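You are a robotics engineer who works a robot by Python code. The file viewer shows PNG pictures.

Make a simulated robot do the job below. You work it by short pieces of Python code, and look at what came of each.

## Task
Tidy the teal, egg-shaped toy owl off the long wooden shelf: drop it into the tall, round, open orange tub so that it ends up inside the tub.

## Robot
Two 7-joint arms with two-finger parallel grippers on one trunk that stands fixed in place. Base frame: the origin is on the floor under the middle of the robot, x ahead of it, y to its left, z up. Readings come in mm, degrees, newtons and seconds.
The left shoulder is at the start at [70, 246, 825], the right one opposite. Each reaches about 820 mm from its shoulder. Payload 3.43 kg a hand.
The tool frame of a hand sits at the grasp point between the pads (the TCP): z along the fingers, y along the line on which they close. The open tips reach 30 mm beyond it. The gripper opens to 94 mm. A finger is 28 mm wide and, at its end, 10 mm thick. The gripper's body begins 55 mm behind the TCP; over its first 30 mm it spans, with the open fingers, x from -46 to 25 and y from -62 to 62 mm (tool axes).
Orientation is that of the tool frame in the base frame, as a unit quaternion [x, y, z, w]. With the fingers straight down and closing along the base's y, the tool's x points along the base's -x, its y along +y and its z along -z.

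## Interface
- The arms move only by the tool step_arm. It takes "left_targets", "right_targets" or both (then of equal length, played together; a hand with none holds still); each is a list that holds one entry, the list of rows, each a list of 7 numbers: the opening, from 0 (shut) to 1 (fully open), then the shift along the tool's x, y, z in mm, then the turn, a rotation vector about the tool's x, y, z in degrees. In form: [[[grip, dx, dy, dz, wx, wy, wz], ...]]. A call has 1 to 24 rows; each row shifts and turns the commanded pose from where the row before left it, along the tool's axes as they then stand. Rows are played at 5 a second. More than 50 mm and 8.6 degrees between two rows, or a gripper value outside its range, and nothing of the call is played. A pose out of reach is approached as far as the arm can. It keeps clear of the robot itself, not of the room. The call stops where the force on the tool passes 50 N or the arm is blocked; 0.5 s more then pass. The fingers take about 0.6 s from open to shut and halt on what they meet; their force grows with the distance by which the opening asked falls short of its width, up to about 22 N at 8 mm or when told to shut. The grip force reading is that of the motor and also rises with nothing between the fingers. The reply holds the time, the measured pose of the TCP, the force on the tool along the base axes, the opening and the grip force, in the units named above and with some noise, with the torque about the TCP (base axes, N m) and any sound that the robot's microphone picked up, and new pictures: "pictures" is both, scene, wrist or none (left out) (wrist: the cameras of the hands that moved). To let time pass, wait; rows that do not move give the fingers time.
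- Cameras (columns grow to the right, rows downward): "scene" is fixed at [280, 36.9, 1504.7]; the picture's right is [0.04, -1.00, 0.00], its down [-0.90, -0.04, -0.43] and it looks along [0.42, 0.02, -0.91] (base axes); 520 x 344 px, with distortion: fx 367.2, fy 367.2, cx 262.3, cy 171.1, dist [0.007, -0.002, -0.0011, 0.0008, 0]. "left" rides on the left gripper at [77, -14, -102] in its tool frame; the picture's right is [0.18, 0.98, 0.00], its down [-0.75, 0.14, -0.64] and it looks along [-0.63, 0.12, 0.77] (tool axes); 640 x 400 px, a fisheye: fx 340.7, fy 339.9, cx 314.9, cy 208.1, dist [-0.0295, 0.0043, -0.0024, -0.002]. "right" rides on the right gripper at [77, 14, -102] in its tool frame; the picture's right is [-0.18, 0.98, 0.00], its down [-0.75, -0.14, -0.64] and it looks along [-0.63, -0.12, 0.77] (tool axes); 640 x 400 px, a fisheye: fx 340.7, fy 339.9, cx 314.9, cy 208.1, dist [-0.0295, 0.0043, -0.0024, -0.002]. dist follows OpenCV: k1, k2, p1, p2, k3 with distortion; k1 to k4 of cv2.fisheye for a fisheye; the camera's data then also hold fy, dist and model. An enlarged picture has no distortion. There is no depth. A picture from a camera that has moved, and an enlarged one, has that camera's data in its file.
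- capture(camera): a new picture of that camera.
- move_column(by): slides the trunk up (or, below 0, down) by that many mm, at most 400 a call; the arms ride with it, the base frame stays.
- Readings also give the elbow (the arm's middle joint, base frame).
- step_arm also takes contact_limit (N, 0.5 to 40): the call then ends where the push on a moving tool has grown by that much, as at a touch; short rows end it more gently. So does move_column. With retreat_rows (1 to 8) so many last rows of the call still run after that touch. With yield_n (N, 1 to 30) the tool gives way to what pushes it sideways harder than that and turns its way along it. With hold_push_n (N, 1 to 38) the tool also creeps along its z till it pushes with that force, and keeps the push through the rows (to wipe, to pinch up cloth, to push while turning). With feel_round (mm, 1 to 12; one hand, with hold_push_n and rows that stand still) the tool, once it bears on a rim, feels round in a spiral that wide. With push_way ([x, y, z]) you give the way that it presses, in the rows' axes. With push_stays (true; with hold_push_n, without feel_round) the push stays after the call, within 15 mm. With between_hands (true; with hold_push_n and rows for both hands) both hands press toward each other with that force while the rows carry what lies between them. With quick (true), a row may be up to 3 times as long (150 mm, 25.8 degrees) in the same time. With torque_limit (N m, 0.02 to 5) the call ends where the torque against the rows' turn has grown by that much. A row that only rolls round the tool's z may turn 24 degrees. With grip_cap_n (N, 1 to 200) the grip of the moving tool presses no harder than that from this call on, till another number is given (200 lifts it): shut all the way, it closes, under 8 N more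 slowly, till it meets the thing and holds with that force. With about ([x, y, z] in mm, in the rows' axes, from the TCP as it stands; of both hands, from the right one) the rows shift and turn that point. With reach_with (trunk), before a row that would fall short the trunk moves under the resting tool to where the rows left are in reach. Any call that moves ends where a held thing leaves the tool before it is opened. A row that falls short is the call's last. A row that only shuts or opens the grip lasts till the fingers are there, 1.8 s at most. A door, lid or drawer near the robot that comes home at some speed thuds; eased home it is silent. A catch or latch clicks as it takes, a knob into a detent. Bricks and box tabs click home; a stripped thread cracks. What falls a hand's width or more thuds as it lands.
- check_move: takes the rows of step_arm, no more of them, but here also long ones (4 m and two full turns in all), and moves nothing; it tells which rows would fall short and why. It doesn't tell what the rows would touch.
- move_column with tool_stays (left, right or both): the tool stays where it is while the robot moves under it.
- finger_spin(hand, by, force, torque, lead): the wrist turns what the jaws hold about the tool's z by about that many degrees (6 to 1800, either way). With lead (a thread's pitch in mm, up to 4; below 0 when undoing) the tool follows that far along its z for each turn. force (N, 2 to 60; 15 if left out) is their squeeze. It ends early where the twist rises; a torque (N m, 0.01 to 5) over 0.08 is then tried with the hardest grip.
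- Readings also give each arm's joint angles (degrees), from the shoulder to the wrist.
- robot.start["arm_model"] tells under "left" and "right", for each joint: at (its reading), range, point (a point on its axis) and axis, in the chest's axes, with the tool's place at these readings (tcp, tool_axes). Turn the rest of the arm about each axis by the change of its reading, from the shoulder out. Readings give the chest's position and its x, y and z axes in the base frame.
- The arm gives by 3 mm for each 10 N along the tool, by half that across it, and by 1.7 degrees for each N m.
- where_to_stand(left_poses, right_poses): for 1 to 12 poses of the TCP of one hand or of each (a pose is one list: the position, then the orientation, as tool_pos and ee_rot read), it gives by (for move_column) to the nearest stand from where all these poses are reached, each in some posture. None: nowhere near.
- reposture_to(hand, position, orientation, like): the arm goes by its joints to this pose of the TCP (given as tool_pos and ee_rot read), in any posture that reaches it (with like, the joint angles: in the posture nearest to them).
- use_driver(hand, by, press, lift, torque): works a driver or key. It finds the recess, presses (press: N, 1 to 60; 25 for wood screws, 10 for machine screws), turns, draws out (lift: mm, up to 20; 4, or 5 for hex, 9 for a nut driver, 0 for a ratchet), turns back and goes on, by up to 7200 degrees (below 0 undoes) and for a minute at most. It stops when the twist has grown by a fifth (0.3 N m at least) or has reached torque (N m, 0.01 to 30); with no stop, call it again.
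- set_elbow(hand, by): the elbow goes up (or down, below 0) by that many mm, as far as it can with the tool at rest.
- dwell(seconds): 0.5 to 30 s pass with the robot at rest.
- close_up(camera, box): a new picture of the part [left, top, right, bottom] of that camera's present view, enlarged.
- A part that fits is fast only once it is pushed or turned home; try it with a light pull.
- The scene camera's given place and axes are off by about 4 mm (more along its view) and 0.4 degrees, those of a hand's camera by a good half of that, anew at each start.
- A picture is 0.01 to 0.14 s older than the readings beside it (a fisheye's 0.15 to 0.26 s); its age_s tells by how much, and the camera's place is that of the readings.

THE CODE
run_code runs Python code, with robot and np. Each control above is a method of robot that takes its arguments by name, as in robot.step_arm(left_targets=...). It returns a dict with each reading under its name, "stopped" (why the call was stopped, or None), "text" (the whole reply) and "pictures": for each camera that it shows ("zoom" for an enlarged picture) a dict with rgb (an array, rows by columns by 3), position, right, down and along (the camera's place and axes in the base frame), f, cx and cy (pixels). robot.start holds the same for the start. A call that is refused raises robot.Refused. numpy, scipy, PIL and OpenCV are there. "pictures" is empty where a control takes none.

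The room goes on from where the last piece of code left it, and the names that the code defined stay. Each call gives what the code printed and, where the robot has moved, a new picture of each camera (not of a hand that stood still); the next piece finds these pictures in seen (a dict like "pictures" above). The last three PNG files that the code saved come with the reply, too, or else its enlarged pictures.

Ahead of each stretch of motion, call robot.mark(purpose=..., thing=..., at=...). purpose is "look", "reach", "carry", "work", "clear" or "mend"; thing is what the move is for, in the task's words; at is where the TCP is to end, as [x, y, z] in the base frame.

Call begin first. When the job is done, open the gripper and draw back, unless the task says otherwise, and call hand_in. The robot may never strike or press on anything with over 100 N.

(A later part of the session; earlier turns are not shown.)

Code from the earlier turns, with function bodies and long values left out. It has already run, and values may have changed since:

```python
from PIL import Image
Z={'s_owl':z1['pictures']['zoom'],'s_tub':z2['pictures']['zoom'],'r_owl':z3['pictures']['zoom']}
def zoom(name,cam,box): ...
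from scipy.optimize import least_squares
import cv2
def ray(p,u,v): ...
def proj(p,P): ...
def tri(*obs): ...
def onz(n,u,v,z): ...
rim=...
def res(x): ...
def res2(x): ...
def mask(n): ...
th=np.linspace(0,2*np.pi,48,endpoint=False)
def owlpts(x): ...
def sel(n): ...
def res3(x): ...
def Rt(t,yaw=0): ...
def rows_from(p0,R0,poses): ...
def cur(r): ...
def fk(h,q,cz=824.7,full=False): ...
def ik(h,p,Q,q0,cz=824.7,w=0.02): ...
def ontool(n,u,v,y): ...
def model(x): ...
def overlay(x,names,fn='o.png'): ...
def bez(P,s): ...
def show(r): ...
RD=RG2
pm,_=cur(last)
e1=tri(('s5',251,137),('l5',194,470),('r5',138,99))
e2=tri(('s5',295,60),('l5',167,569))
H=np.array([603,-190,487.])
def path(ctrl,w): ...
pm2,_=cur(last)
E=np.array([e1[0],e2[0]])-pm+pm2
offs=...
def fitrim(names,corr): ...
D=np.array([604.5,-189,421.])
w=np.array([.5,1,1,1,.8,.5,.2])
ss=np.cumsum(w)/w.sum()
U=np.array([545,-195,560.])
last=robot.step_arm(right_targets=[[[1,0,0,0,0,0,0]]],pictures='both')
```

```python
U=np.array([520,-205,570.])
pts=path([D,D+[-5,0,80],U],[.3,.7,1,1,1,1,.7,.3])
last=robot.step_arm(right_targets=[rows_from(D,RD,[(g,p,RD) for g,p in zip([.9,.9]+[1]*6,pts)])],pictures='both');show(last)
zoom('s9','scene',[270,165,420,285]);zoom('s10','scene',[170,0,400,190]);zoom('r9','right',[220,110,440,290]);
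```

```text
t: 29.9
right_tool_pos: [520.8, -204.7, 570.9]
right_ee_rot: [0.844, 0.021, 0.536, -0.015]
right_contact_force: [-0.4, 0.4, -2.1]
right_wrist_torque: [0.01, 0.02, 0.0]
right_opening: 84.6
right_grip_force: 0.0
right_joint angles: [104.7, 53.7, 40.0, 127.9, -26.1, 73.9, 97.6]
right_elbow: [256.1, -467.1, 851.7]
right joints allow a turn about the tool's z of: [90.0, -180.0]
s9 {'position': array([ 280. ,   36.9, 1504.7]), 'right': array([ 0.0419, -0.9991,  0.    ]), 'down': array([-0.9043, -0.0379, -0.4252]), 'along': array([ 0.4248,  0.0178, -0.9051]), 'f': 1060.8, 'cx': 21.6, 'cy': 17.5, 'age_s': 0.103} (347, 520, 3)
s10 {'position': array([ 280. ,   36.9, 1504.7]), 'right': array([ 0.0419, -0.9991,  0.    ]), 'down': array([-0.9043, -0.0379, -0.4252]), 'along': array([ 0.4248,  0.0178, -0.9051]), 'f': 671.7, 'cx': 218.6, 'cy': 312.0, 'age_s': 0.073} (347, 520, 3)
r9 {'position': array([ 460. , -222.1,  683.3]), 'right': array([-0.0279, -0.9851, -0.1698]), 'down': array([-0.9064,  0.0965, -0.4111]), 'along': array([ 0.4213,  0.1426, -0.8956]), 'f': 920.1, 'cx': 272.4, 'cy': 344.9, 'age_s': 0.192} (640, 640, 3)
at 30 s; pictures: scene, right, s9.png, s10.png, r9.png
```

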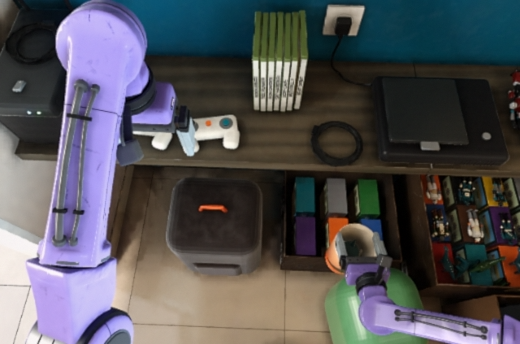

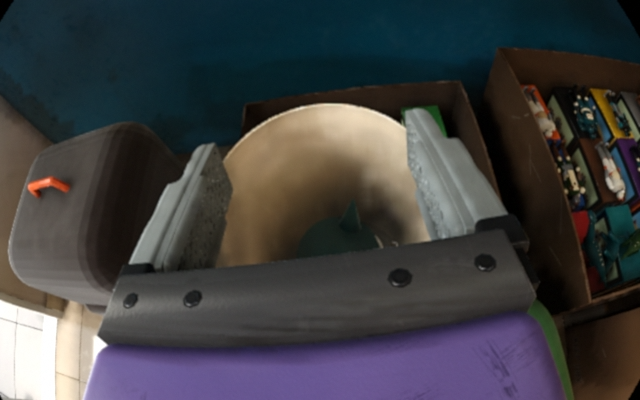

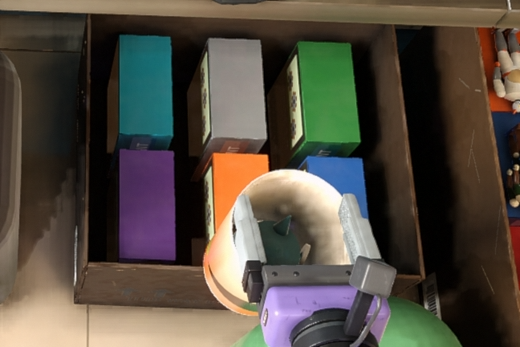

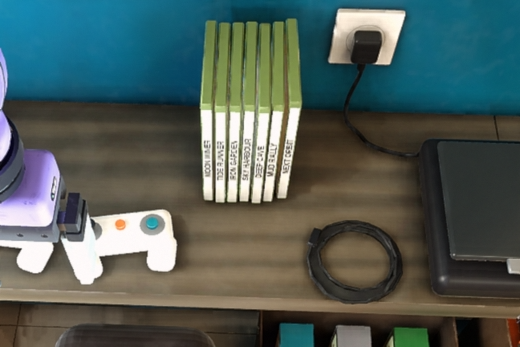

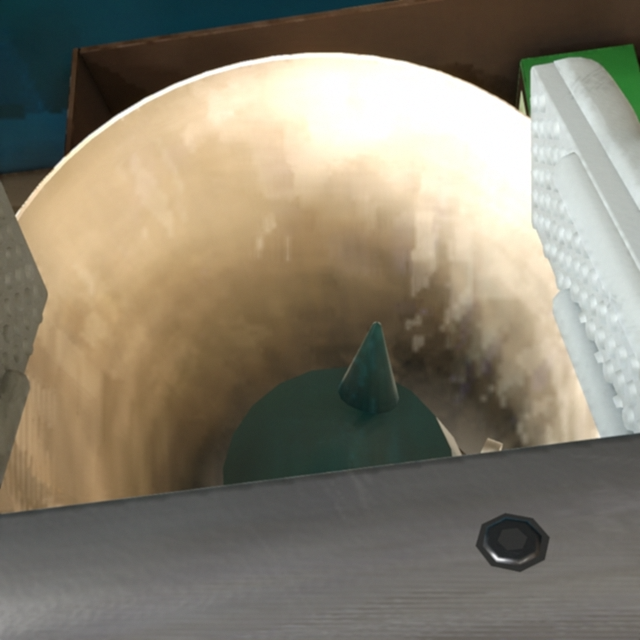

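```python
pm3,_=cur(last);dl=pm3-np.array([606.0,-189.7,422.8]);print(dl)
zoom('s11','scene',[310,212,400,292]);zoom('l11','left',[50,0,190,100])
ims=[]
for n,d in (('s8',0*dl),('s11',dl),('l7',0*dl),('l11',dl)):
    im=Z[n]['rgb'].copy()
    for z,r in ((406.9,57.2),(225,52)):
        for u,v in proj(Z[n],np.stack([610.1+r*np.cos(th),-184.6+r*np.sin(th),0*th+z],1)+d): cv2.circle(im,(int(u),int(v)),1,(0,0,255),-1)
    ims.append(im)
Image.fromarray(np.hstack(ims[:2])).save('a.png');Image.fromarray(np.hstack(ims[2:])).save('b.png')
```

```text
[-85.2 -15.  148.1]
s11 {'position': array([ 280. ,   36.9, 1504.7]), 'right': array([ 0.0419, -0.9991,  0.    ]), 'down': array([-0.9043, -0.0379, -0.4252]), 'along': array([ 0.4248,  0.0178, -0.9051]), 'f': 1591.8, 'cx': -141.3, 'cy': -177.4, 'age_s': 0.056} (347, 520, 3)
l11 {'position': array([ 480.3,  195.5, 1122.1]), 'right': array([-1.840e-01,  9.829e-01,  3.000e-04]), 'down': array([0.7526, 0.1407, 0.6432]), 'along': array([ 0.6322,  0.1186, -0.7657]), 'f': 726.1, 'cx': 931.4, 'cy': 813.2, 'age_s': 0.183} (640, 640, 3)
at 33 s; pictures: l11.png, a.png, b.png
```

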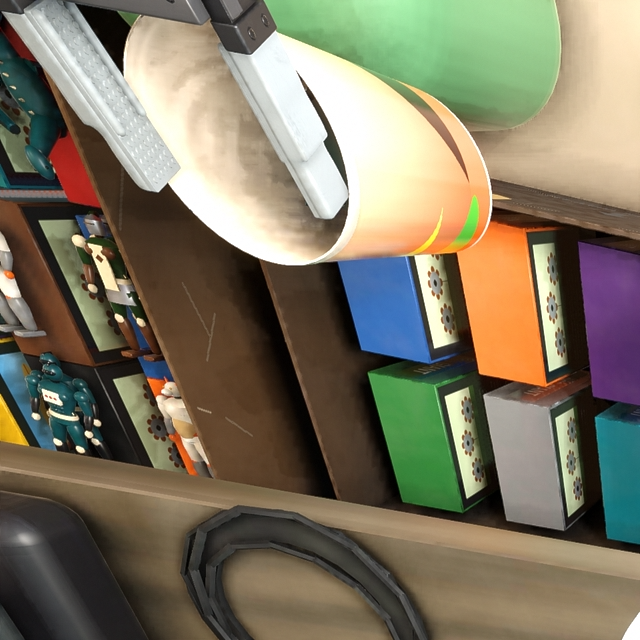

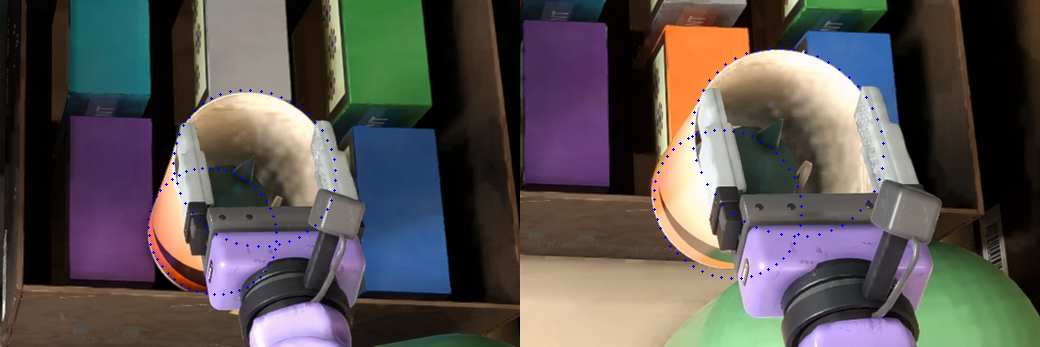

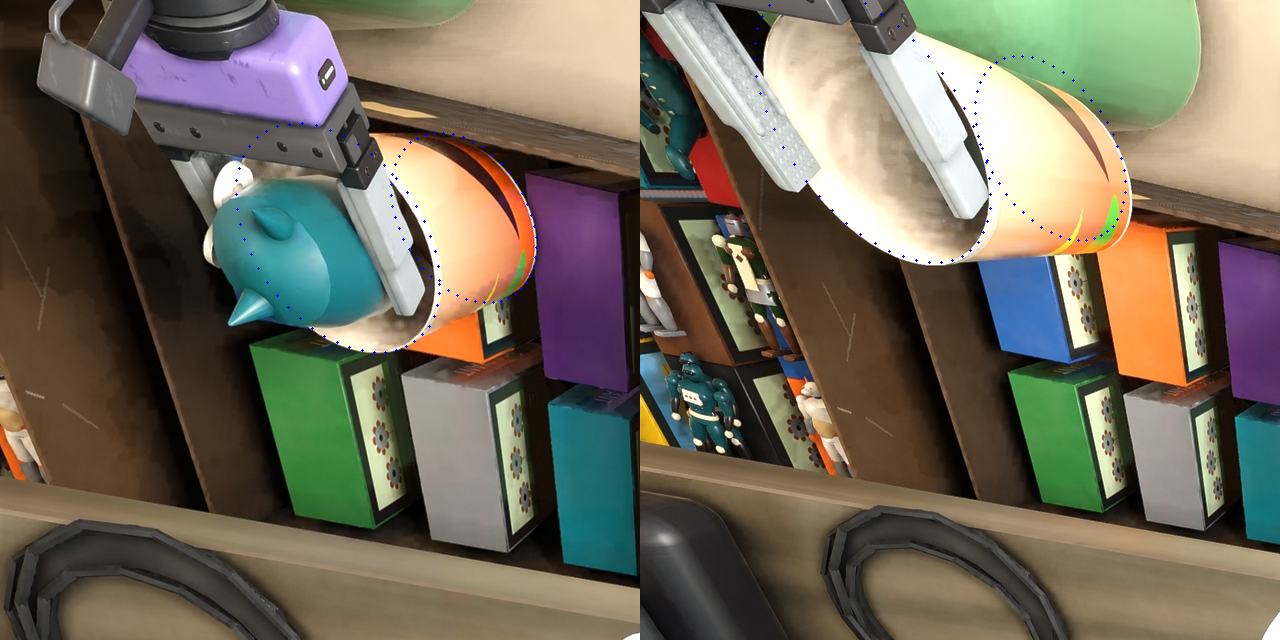

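```python
D2=D+[-2,-12,0]
pts=path([U,D2+[-3,0,125],D2+[0,0,70],D2],[.15,.35,.6,.8]+[1]*10+[.85,.7,.55,.4,.3,.2,.12,.06])
print(np.round(pts[::3]))
robot.mark(purpose='mend',thing='orange tub',at=[float(v) for v in D2])
last=robot.step_arm(right_targets=[rows_from(U,RD,[(1,p,RD) for p in pts]+[(1,pts[-1],RD)]*2)],pictures='both');show(last)
zoom('s12','scene',[300,190,380,270]);zoom('l12','left',[80,0,200,100])
```

```text
[[ 522. -205.  569.]
 [ 542. -204.  562.]
 [ 573. -202.  541.]
 [ 592. -201.  509.]
 [ 601. -201.  473.]
 [ 602. -201.  441.]
 [ 602. -201.  426.]
 [ 602. -201.  421.]]
t: 37.5
right_tool_pos: [603.4, -200.2, 423.9]
right_ee_rot: [0.843, 0.021, 0.538, -0.015]
right_contact_force: [0.9, -0.1, 5.1]
right_mean force: [1.0, -0.24, 4.34]
right_wrist_torque: [0.0, 0.06, -0.02]
right_opening: 84.7
right_grip_force: 0.0
right_joint angles: [79.8, 34.2, 46.0, 89.8, -32.9, 62.3, 117.3]
right_elbow: [315.4, -391.3, 759.8]
right joints allow a turn about the tool's z of: [120.0, -350.0]
s12 {'position': array([ 280. ,   36.9, 1504.7]), 'right': array([ 0.0419, -0.9991,  0.    ]), 'down': array([-0.9043, -0.0379, -0.4252]), 'along': array([ 0.4248,  0.0178, -0.9051]), 'f': 1591.8, 'cx': -76.6, 'cy': -82.1, 'age_s': 0.092} (347, 520, 3)
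l12 {'position': array([ 479.5,  195.9, 1122.4]), 'right': array([-1.840e-01,  9.829e-01, -1.000e-04]), 'down': array([0.7522, 0.1409, 0.6437]), 'along': array([ 0.6327,  0.1184, -0.7653]), 'f': 952.5, 'cx': 988.8, 'cy': 923.2, 'age_s': 0.186} (640, 640, 3)
at 38 s; pictures: scene, right, s12.png, l12.png
```

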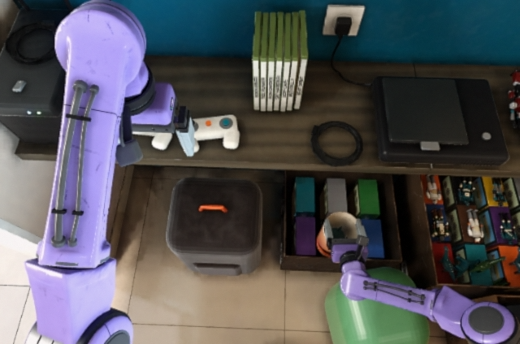

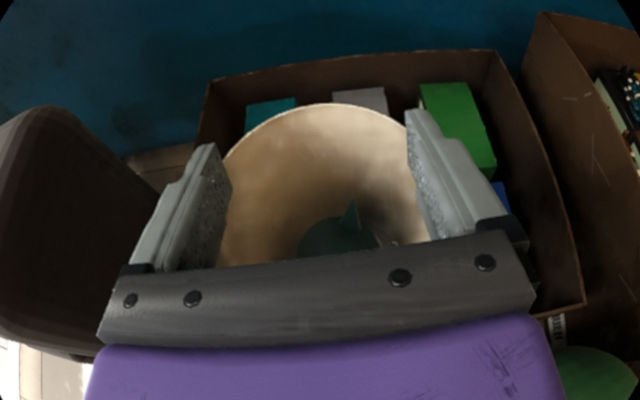

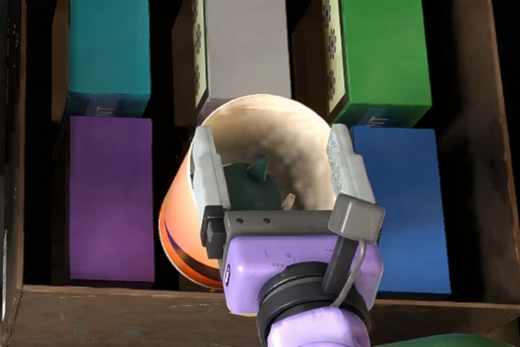

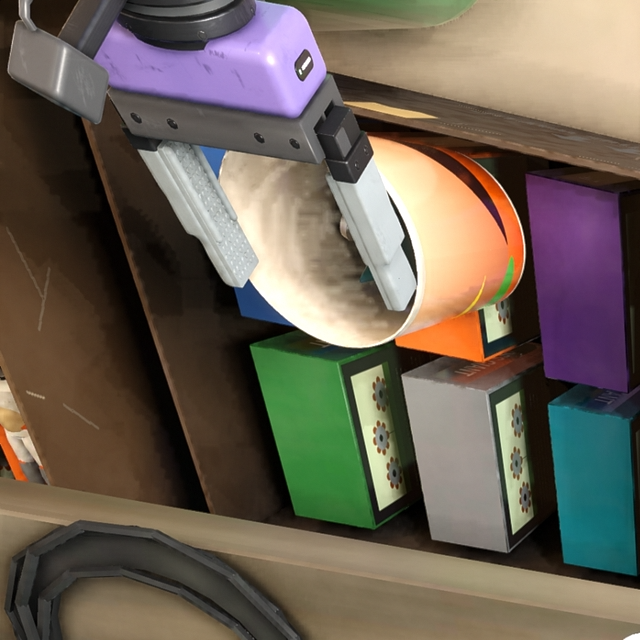

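```python
U2=np.array([540,-205,560.])
robot.mark(purpose='clear',thing='orange tub',at=[float(v) for v in U2])
last=robot.step_arm(right_targets=[[[g,0,0,0,0,0,0] for g in (.84,.74,.62)]],pictures='both');show(last)
zoom('s13','scene',[300,190,380,270]);zoom('l13','left',[80,0,200,100])
```

```text
t: 39.2
right_tool_pos: [603.5, -200.1, 423.0]
right_ee_rot: [0.842, 0.022, 0.538, -0.014]
right_contact_force: [0.3, 0.3, 0.0]
right_mean force: [0.26, 0.0, 0.44]
right_wrist_torque: [-0.01, -0.03, 0.0]
right_opening: 58.7
right_grip_force: 0.0
right_joint angles: [79.7, 34.0, 46.0, 89.6, -32.9, 62.4, 117.2]
right_elbow: [315.4, -391.3, 759.8]
right joints allow a turn about the tool's z of: [120.0, -350.0]
s13 {'position': array([ 280. ,   36.9, 1504.7]), 'right': array([ 0.0419, -0.9991,  0.    ]), 'down': array([-0.9043, -0.0379, -0.4252]), 'along': array([ 0.4248,  0.0178, -0.9051]), 'f': 1591.8, 'cx': -76.6, 'cy': -82.1, 'age_s': 0.085} (347, 520, 3)
l13 {'position': array([ 479.9,  195.8, 1122.3]), 'right': array([-1.840e-01,  9.829e-01,  1.000e-04]), 'down': array([0.7524, 0.1408, 0.6434]), 'along': array([ 0.6324,  0.1185, -0.7655]), 'f': 952.5, 'cx': 988.8, 'cy': 923.2, 'age_s': 0.175} (640, 640, 3)
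at 39 s; pictures: scene, right, s13.png, l13.png
```

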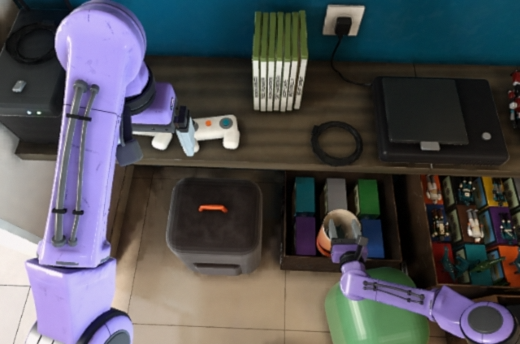

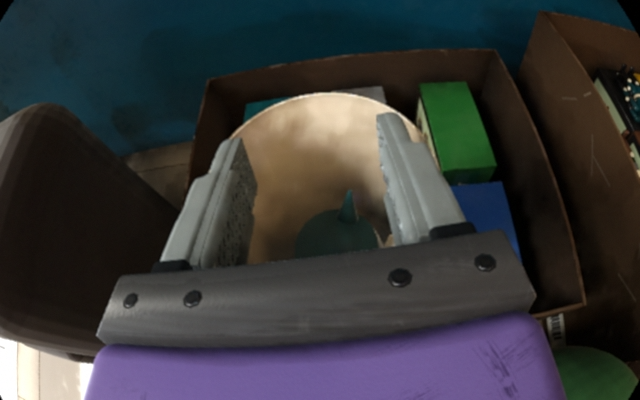

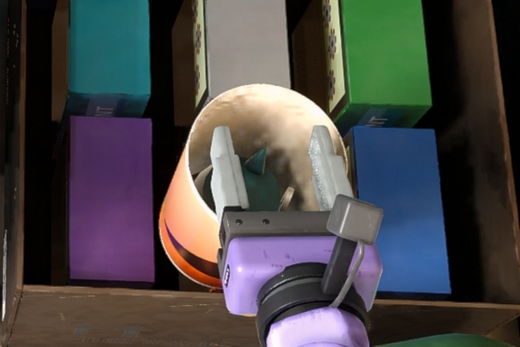

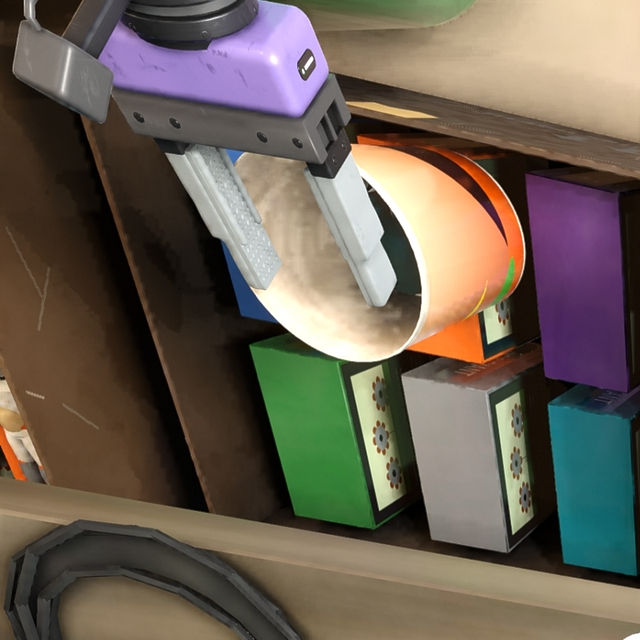

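```python
pts=path([D2,D2+[0,0,95],U2],[.3,.7,1,1,1,1,.7,.3]);print(np.round(pts))
last=robot.step_arm(right_targets=[rows_from(D2,RD,[(g,p,RD) for g,p in zip([.62]*4+[.75,.9,1,1],pts)])],pictures='both');show(last)
zoom('s14','scene',[270,165,420,285]);zoom('l14','left',[90,0,210,100]);zoom('s15','scene',[245,0,345,125])
```

```text
[[ 602. -201.  429.]
 [ 601. -201.  447.]
 [ 597. -201.  474.]
 [ 589. -202.  499.]
 [ 577. -203.  522.]
 [ 560. -204.  543.]
 [ 546. -205.  555.]
 [ 540. -205.  560.]]
t: 41.2
right_tool_pos: [540.8, -204.5, 560.9]
right_ee_rot: [0.844, 0.021, 0.536, -0.013]
right_contact_force: [-0.3, 0.6, 0.3]
right_wrist_torque: [-0.03, 0.01, 0.0]
right_opening: 94.1
right_grip_force: 0.0
right_joint angles: [103.3, 50.6, 40.7, 122.8, -24.7, 71.2, 100.2]
right_elbow: [266.6, -457.8, 847.5]
right joints allow a turn about the tool's z of: [90.0, -180.0]
s14 {'position': array([ 280. ,   36.9, 1504.7]), 'right': array([ 0.0419, -0.9991,  0.    ]), 'down': array([-0.9043, -0.0379, -0.4252]), 'along': array([ 0.4248,  0.0178, -0.9051]), 'f': 1060.8, 'cx': 21.6, 'cy': 17.5, 'age_s': 0.045} (347, 520, 3)
l14 {'position': array([ 479.8,  195.8, 1122.3]), 'right': array([-1.841e-01,  9.829e-01,  2.000e-04]), 'down': array([0.7526, 0.1409, 0.6432]), 'along': array([ 0.6322,  0.1186, -0.7657]), 'f': 1005.3, 'cx': 973.5, 'cy': 943.6, 'age_s': 0.202} (640, 640, 3)
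s15 {'position': array([ 280. ,   36.9, 1504.7]), 'right': array([ 0.0419, -0.9991,  0.    ]), 'down': array([-0.9043, -0.0379, -0.4252]), 'along': array([ 0.4248,  0.0178, -0.9051]), 'f': 1022.1, 'cx': 169.1, 'cy': 474.7, 'age_s': 0.045} (347, 520, 3)
at 41 s; pictures: scene, right, s14.png, l14.png, s15.png
```

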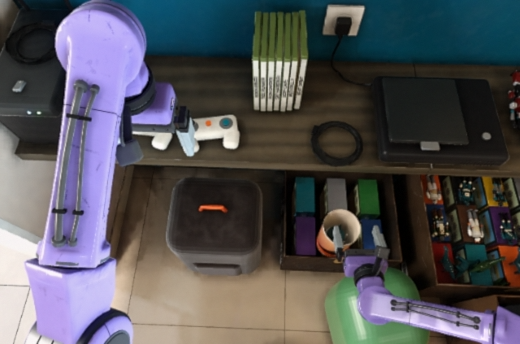

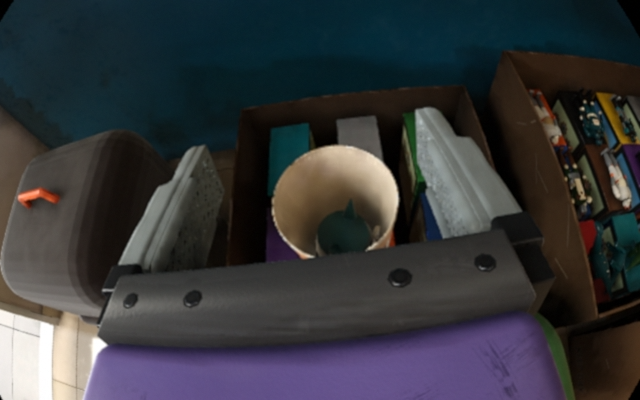

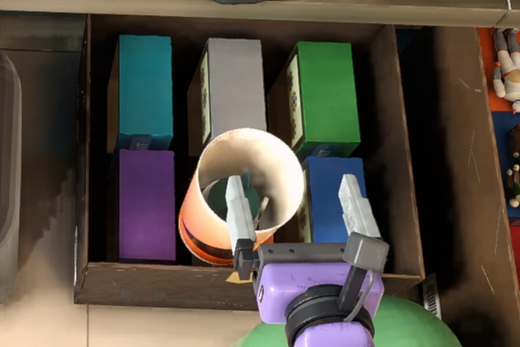

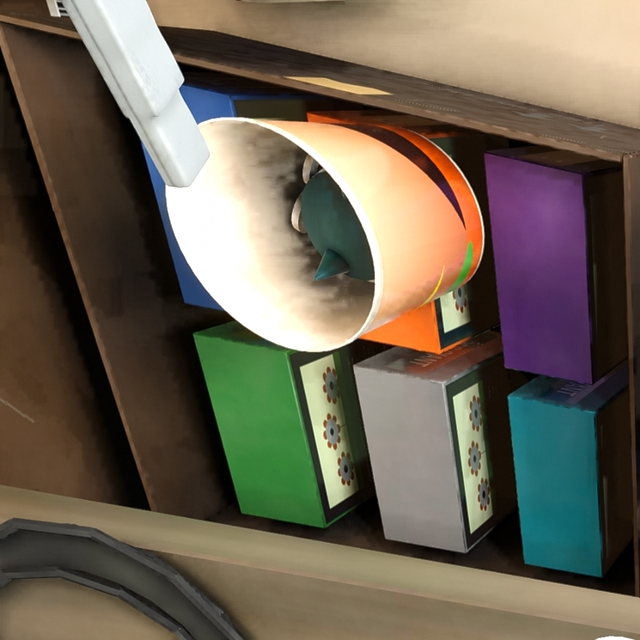

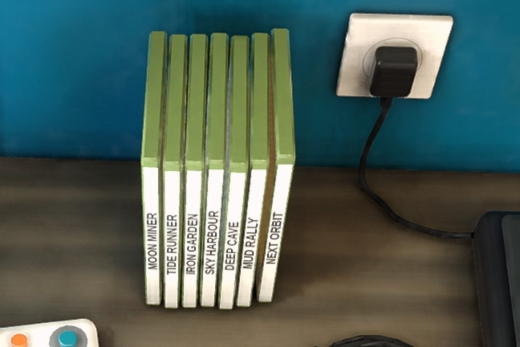

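Request:
hand_in()

```text
Handed in.
```

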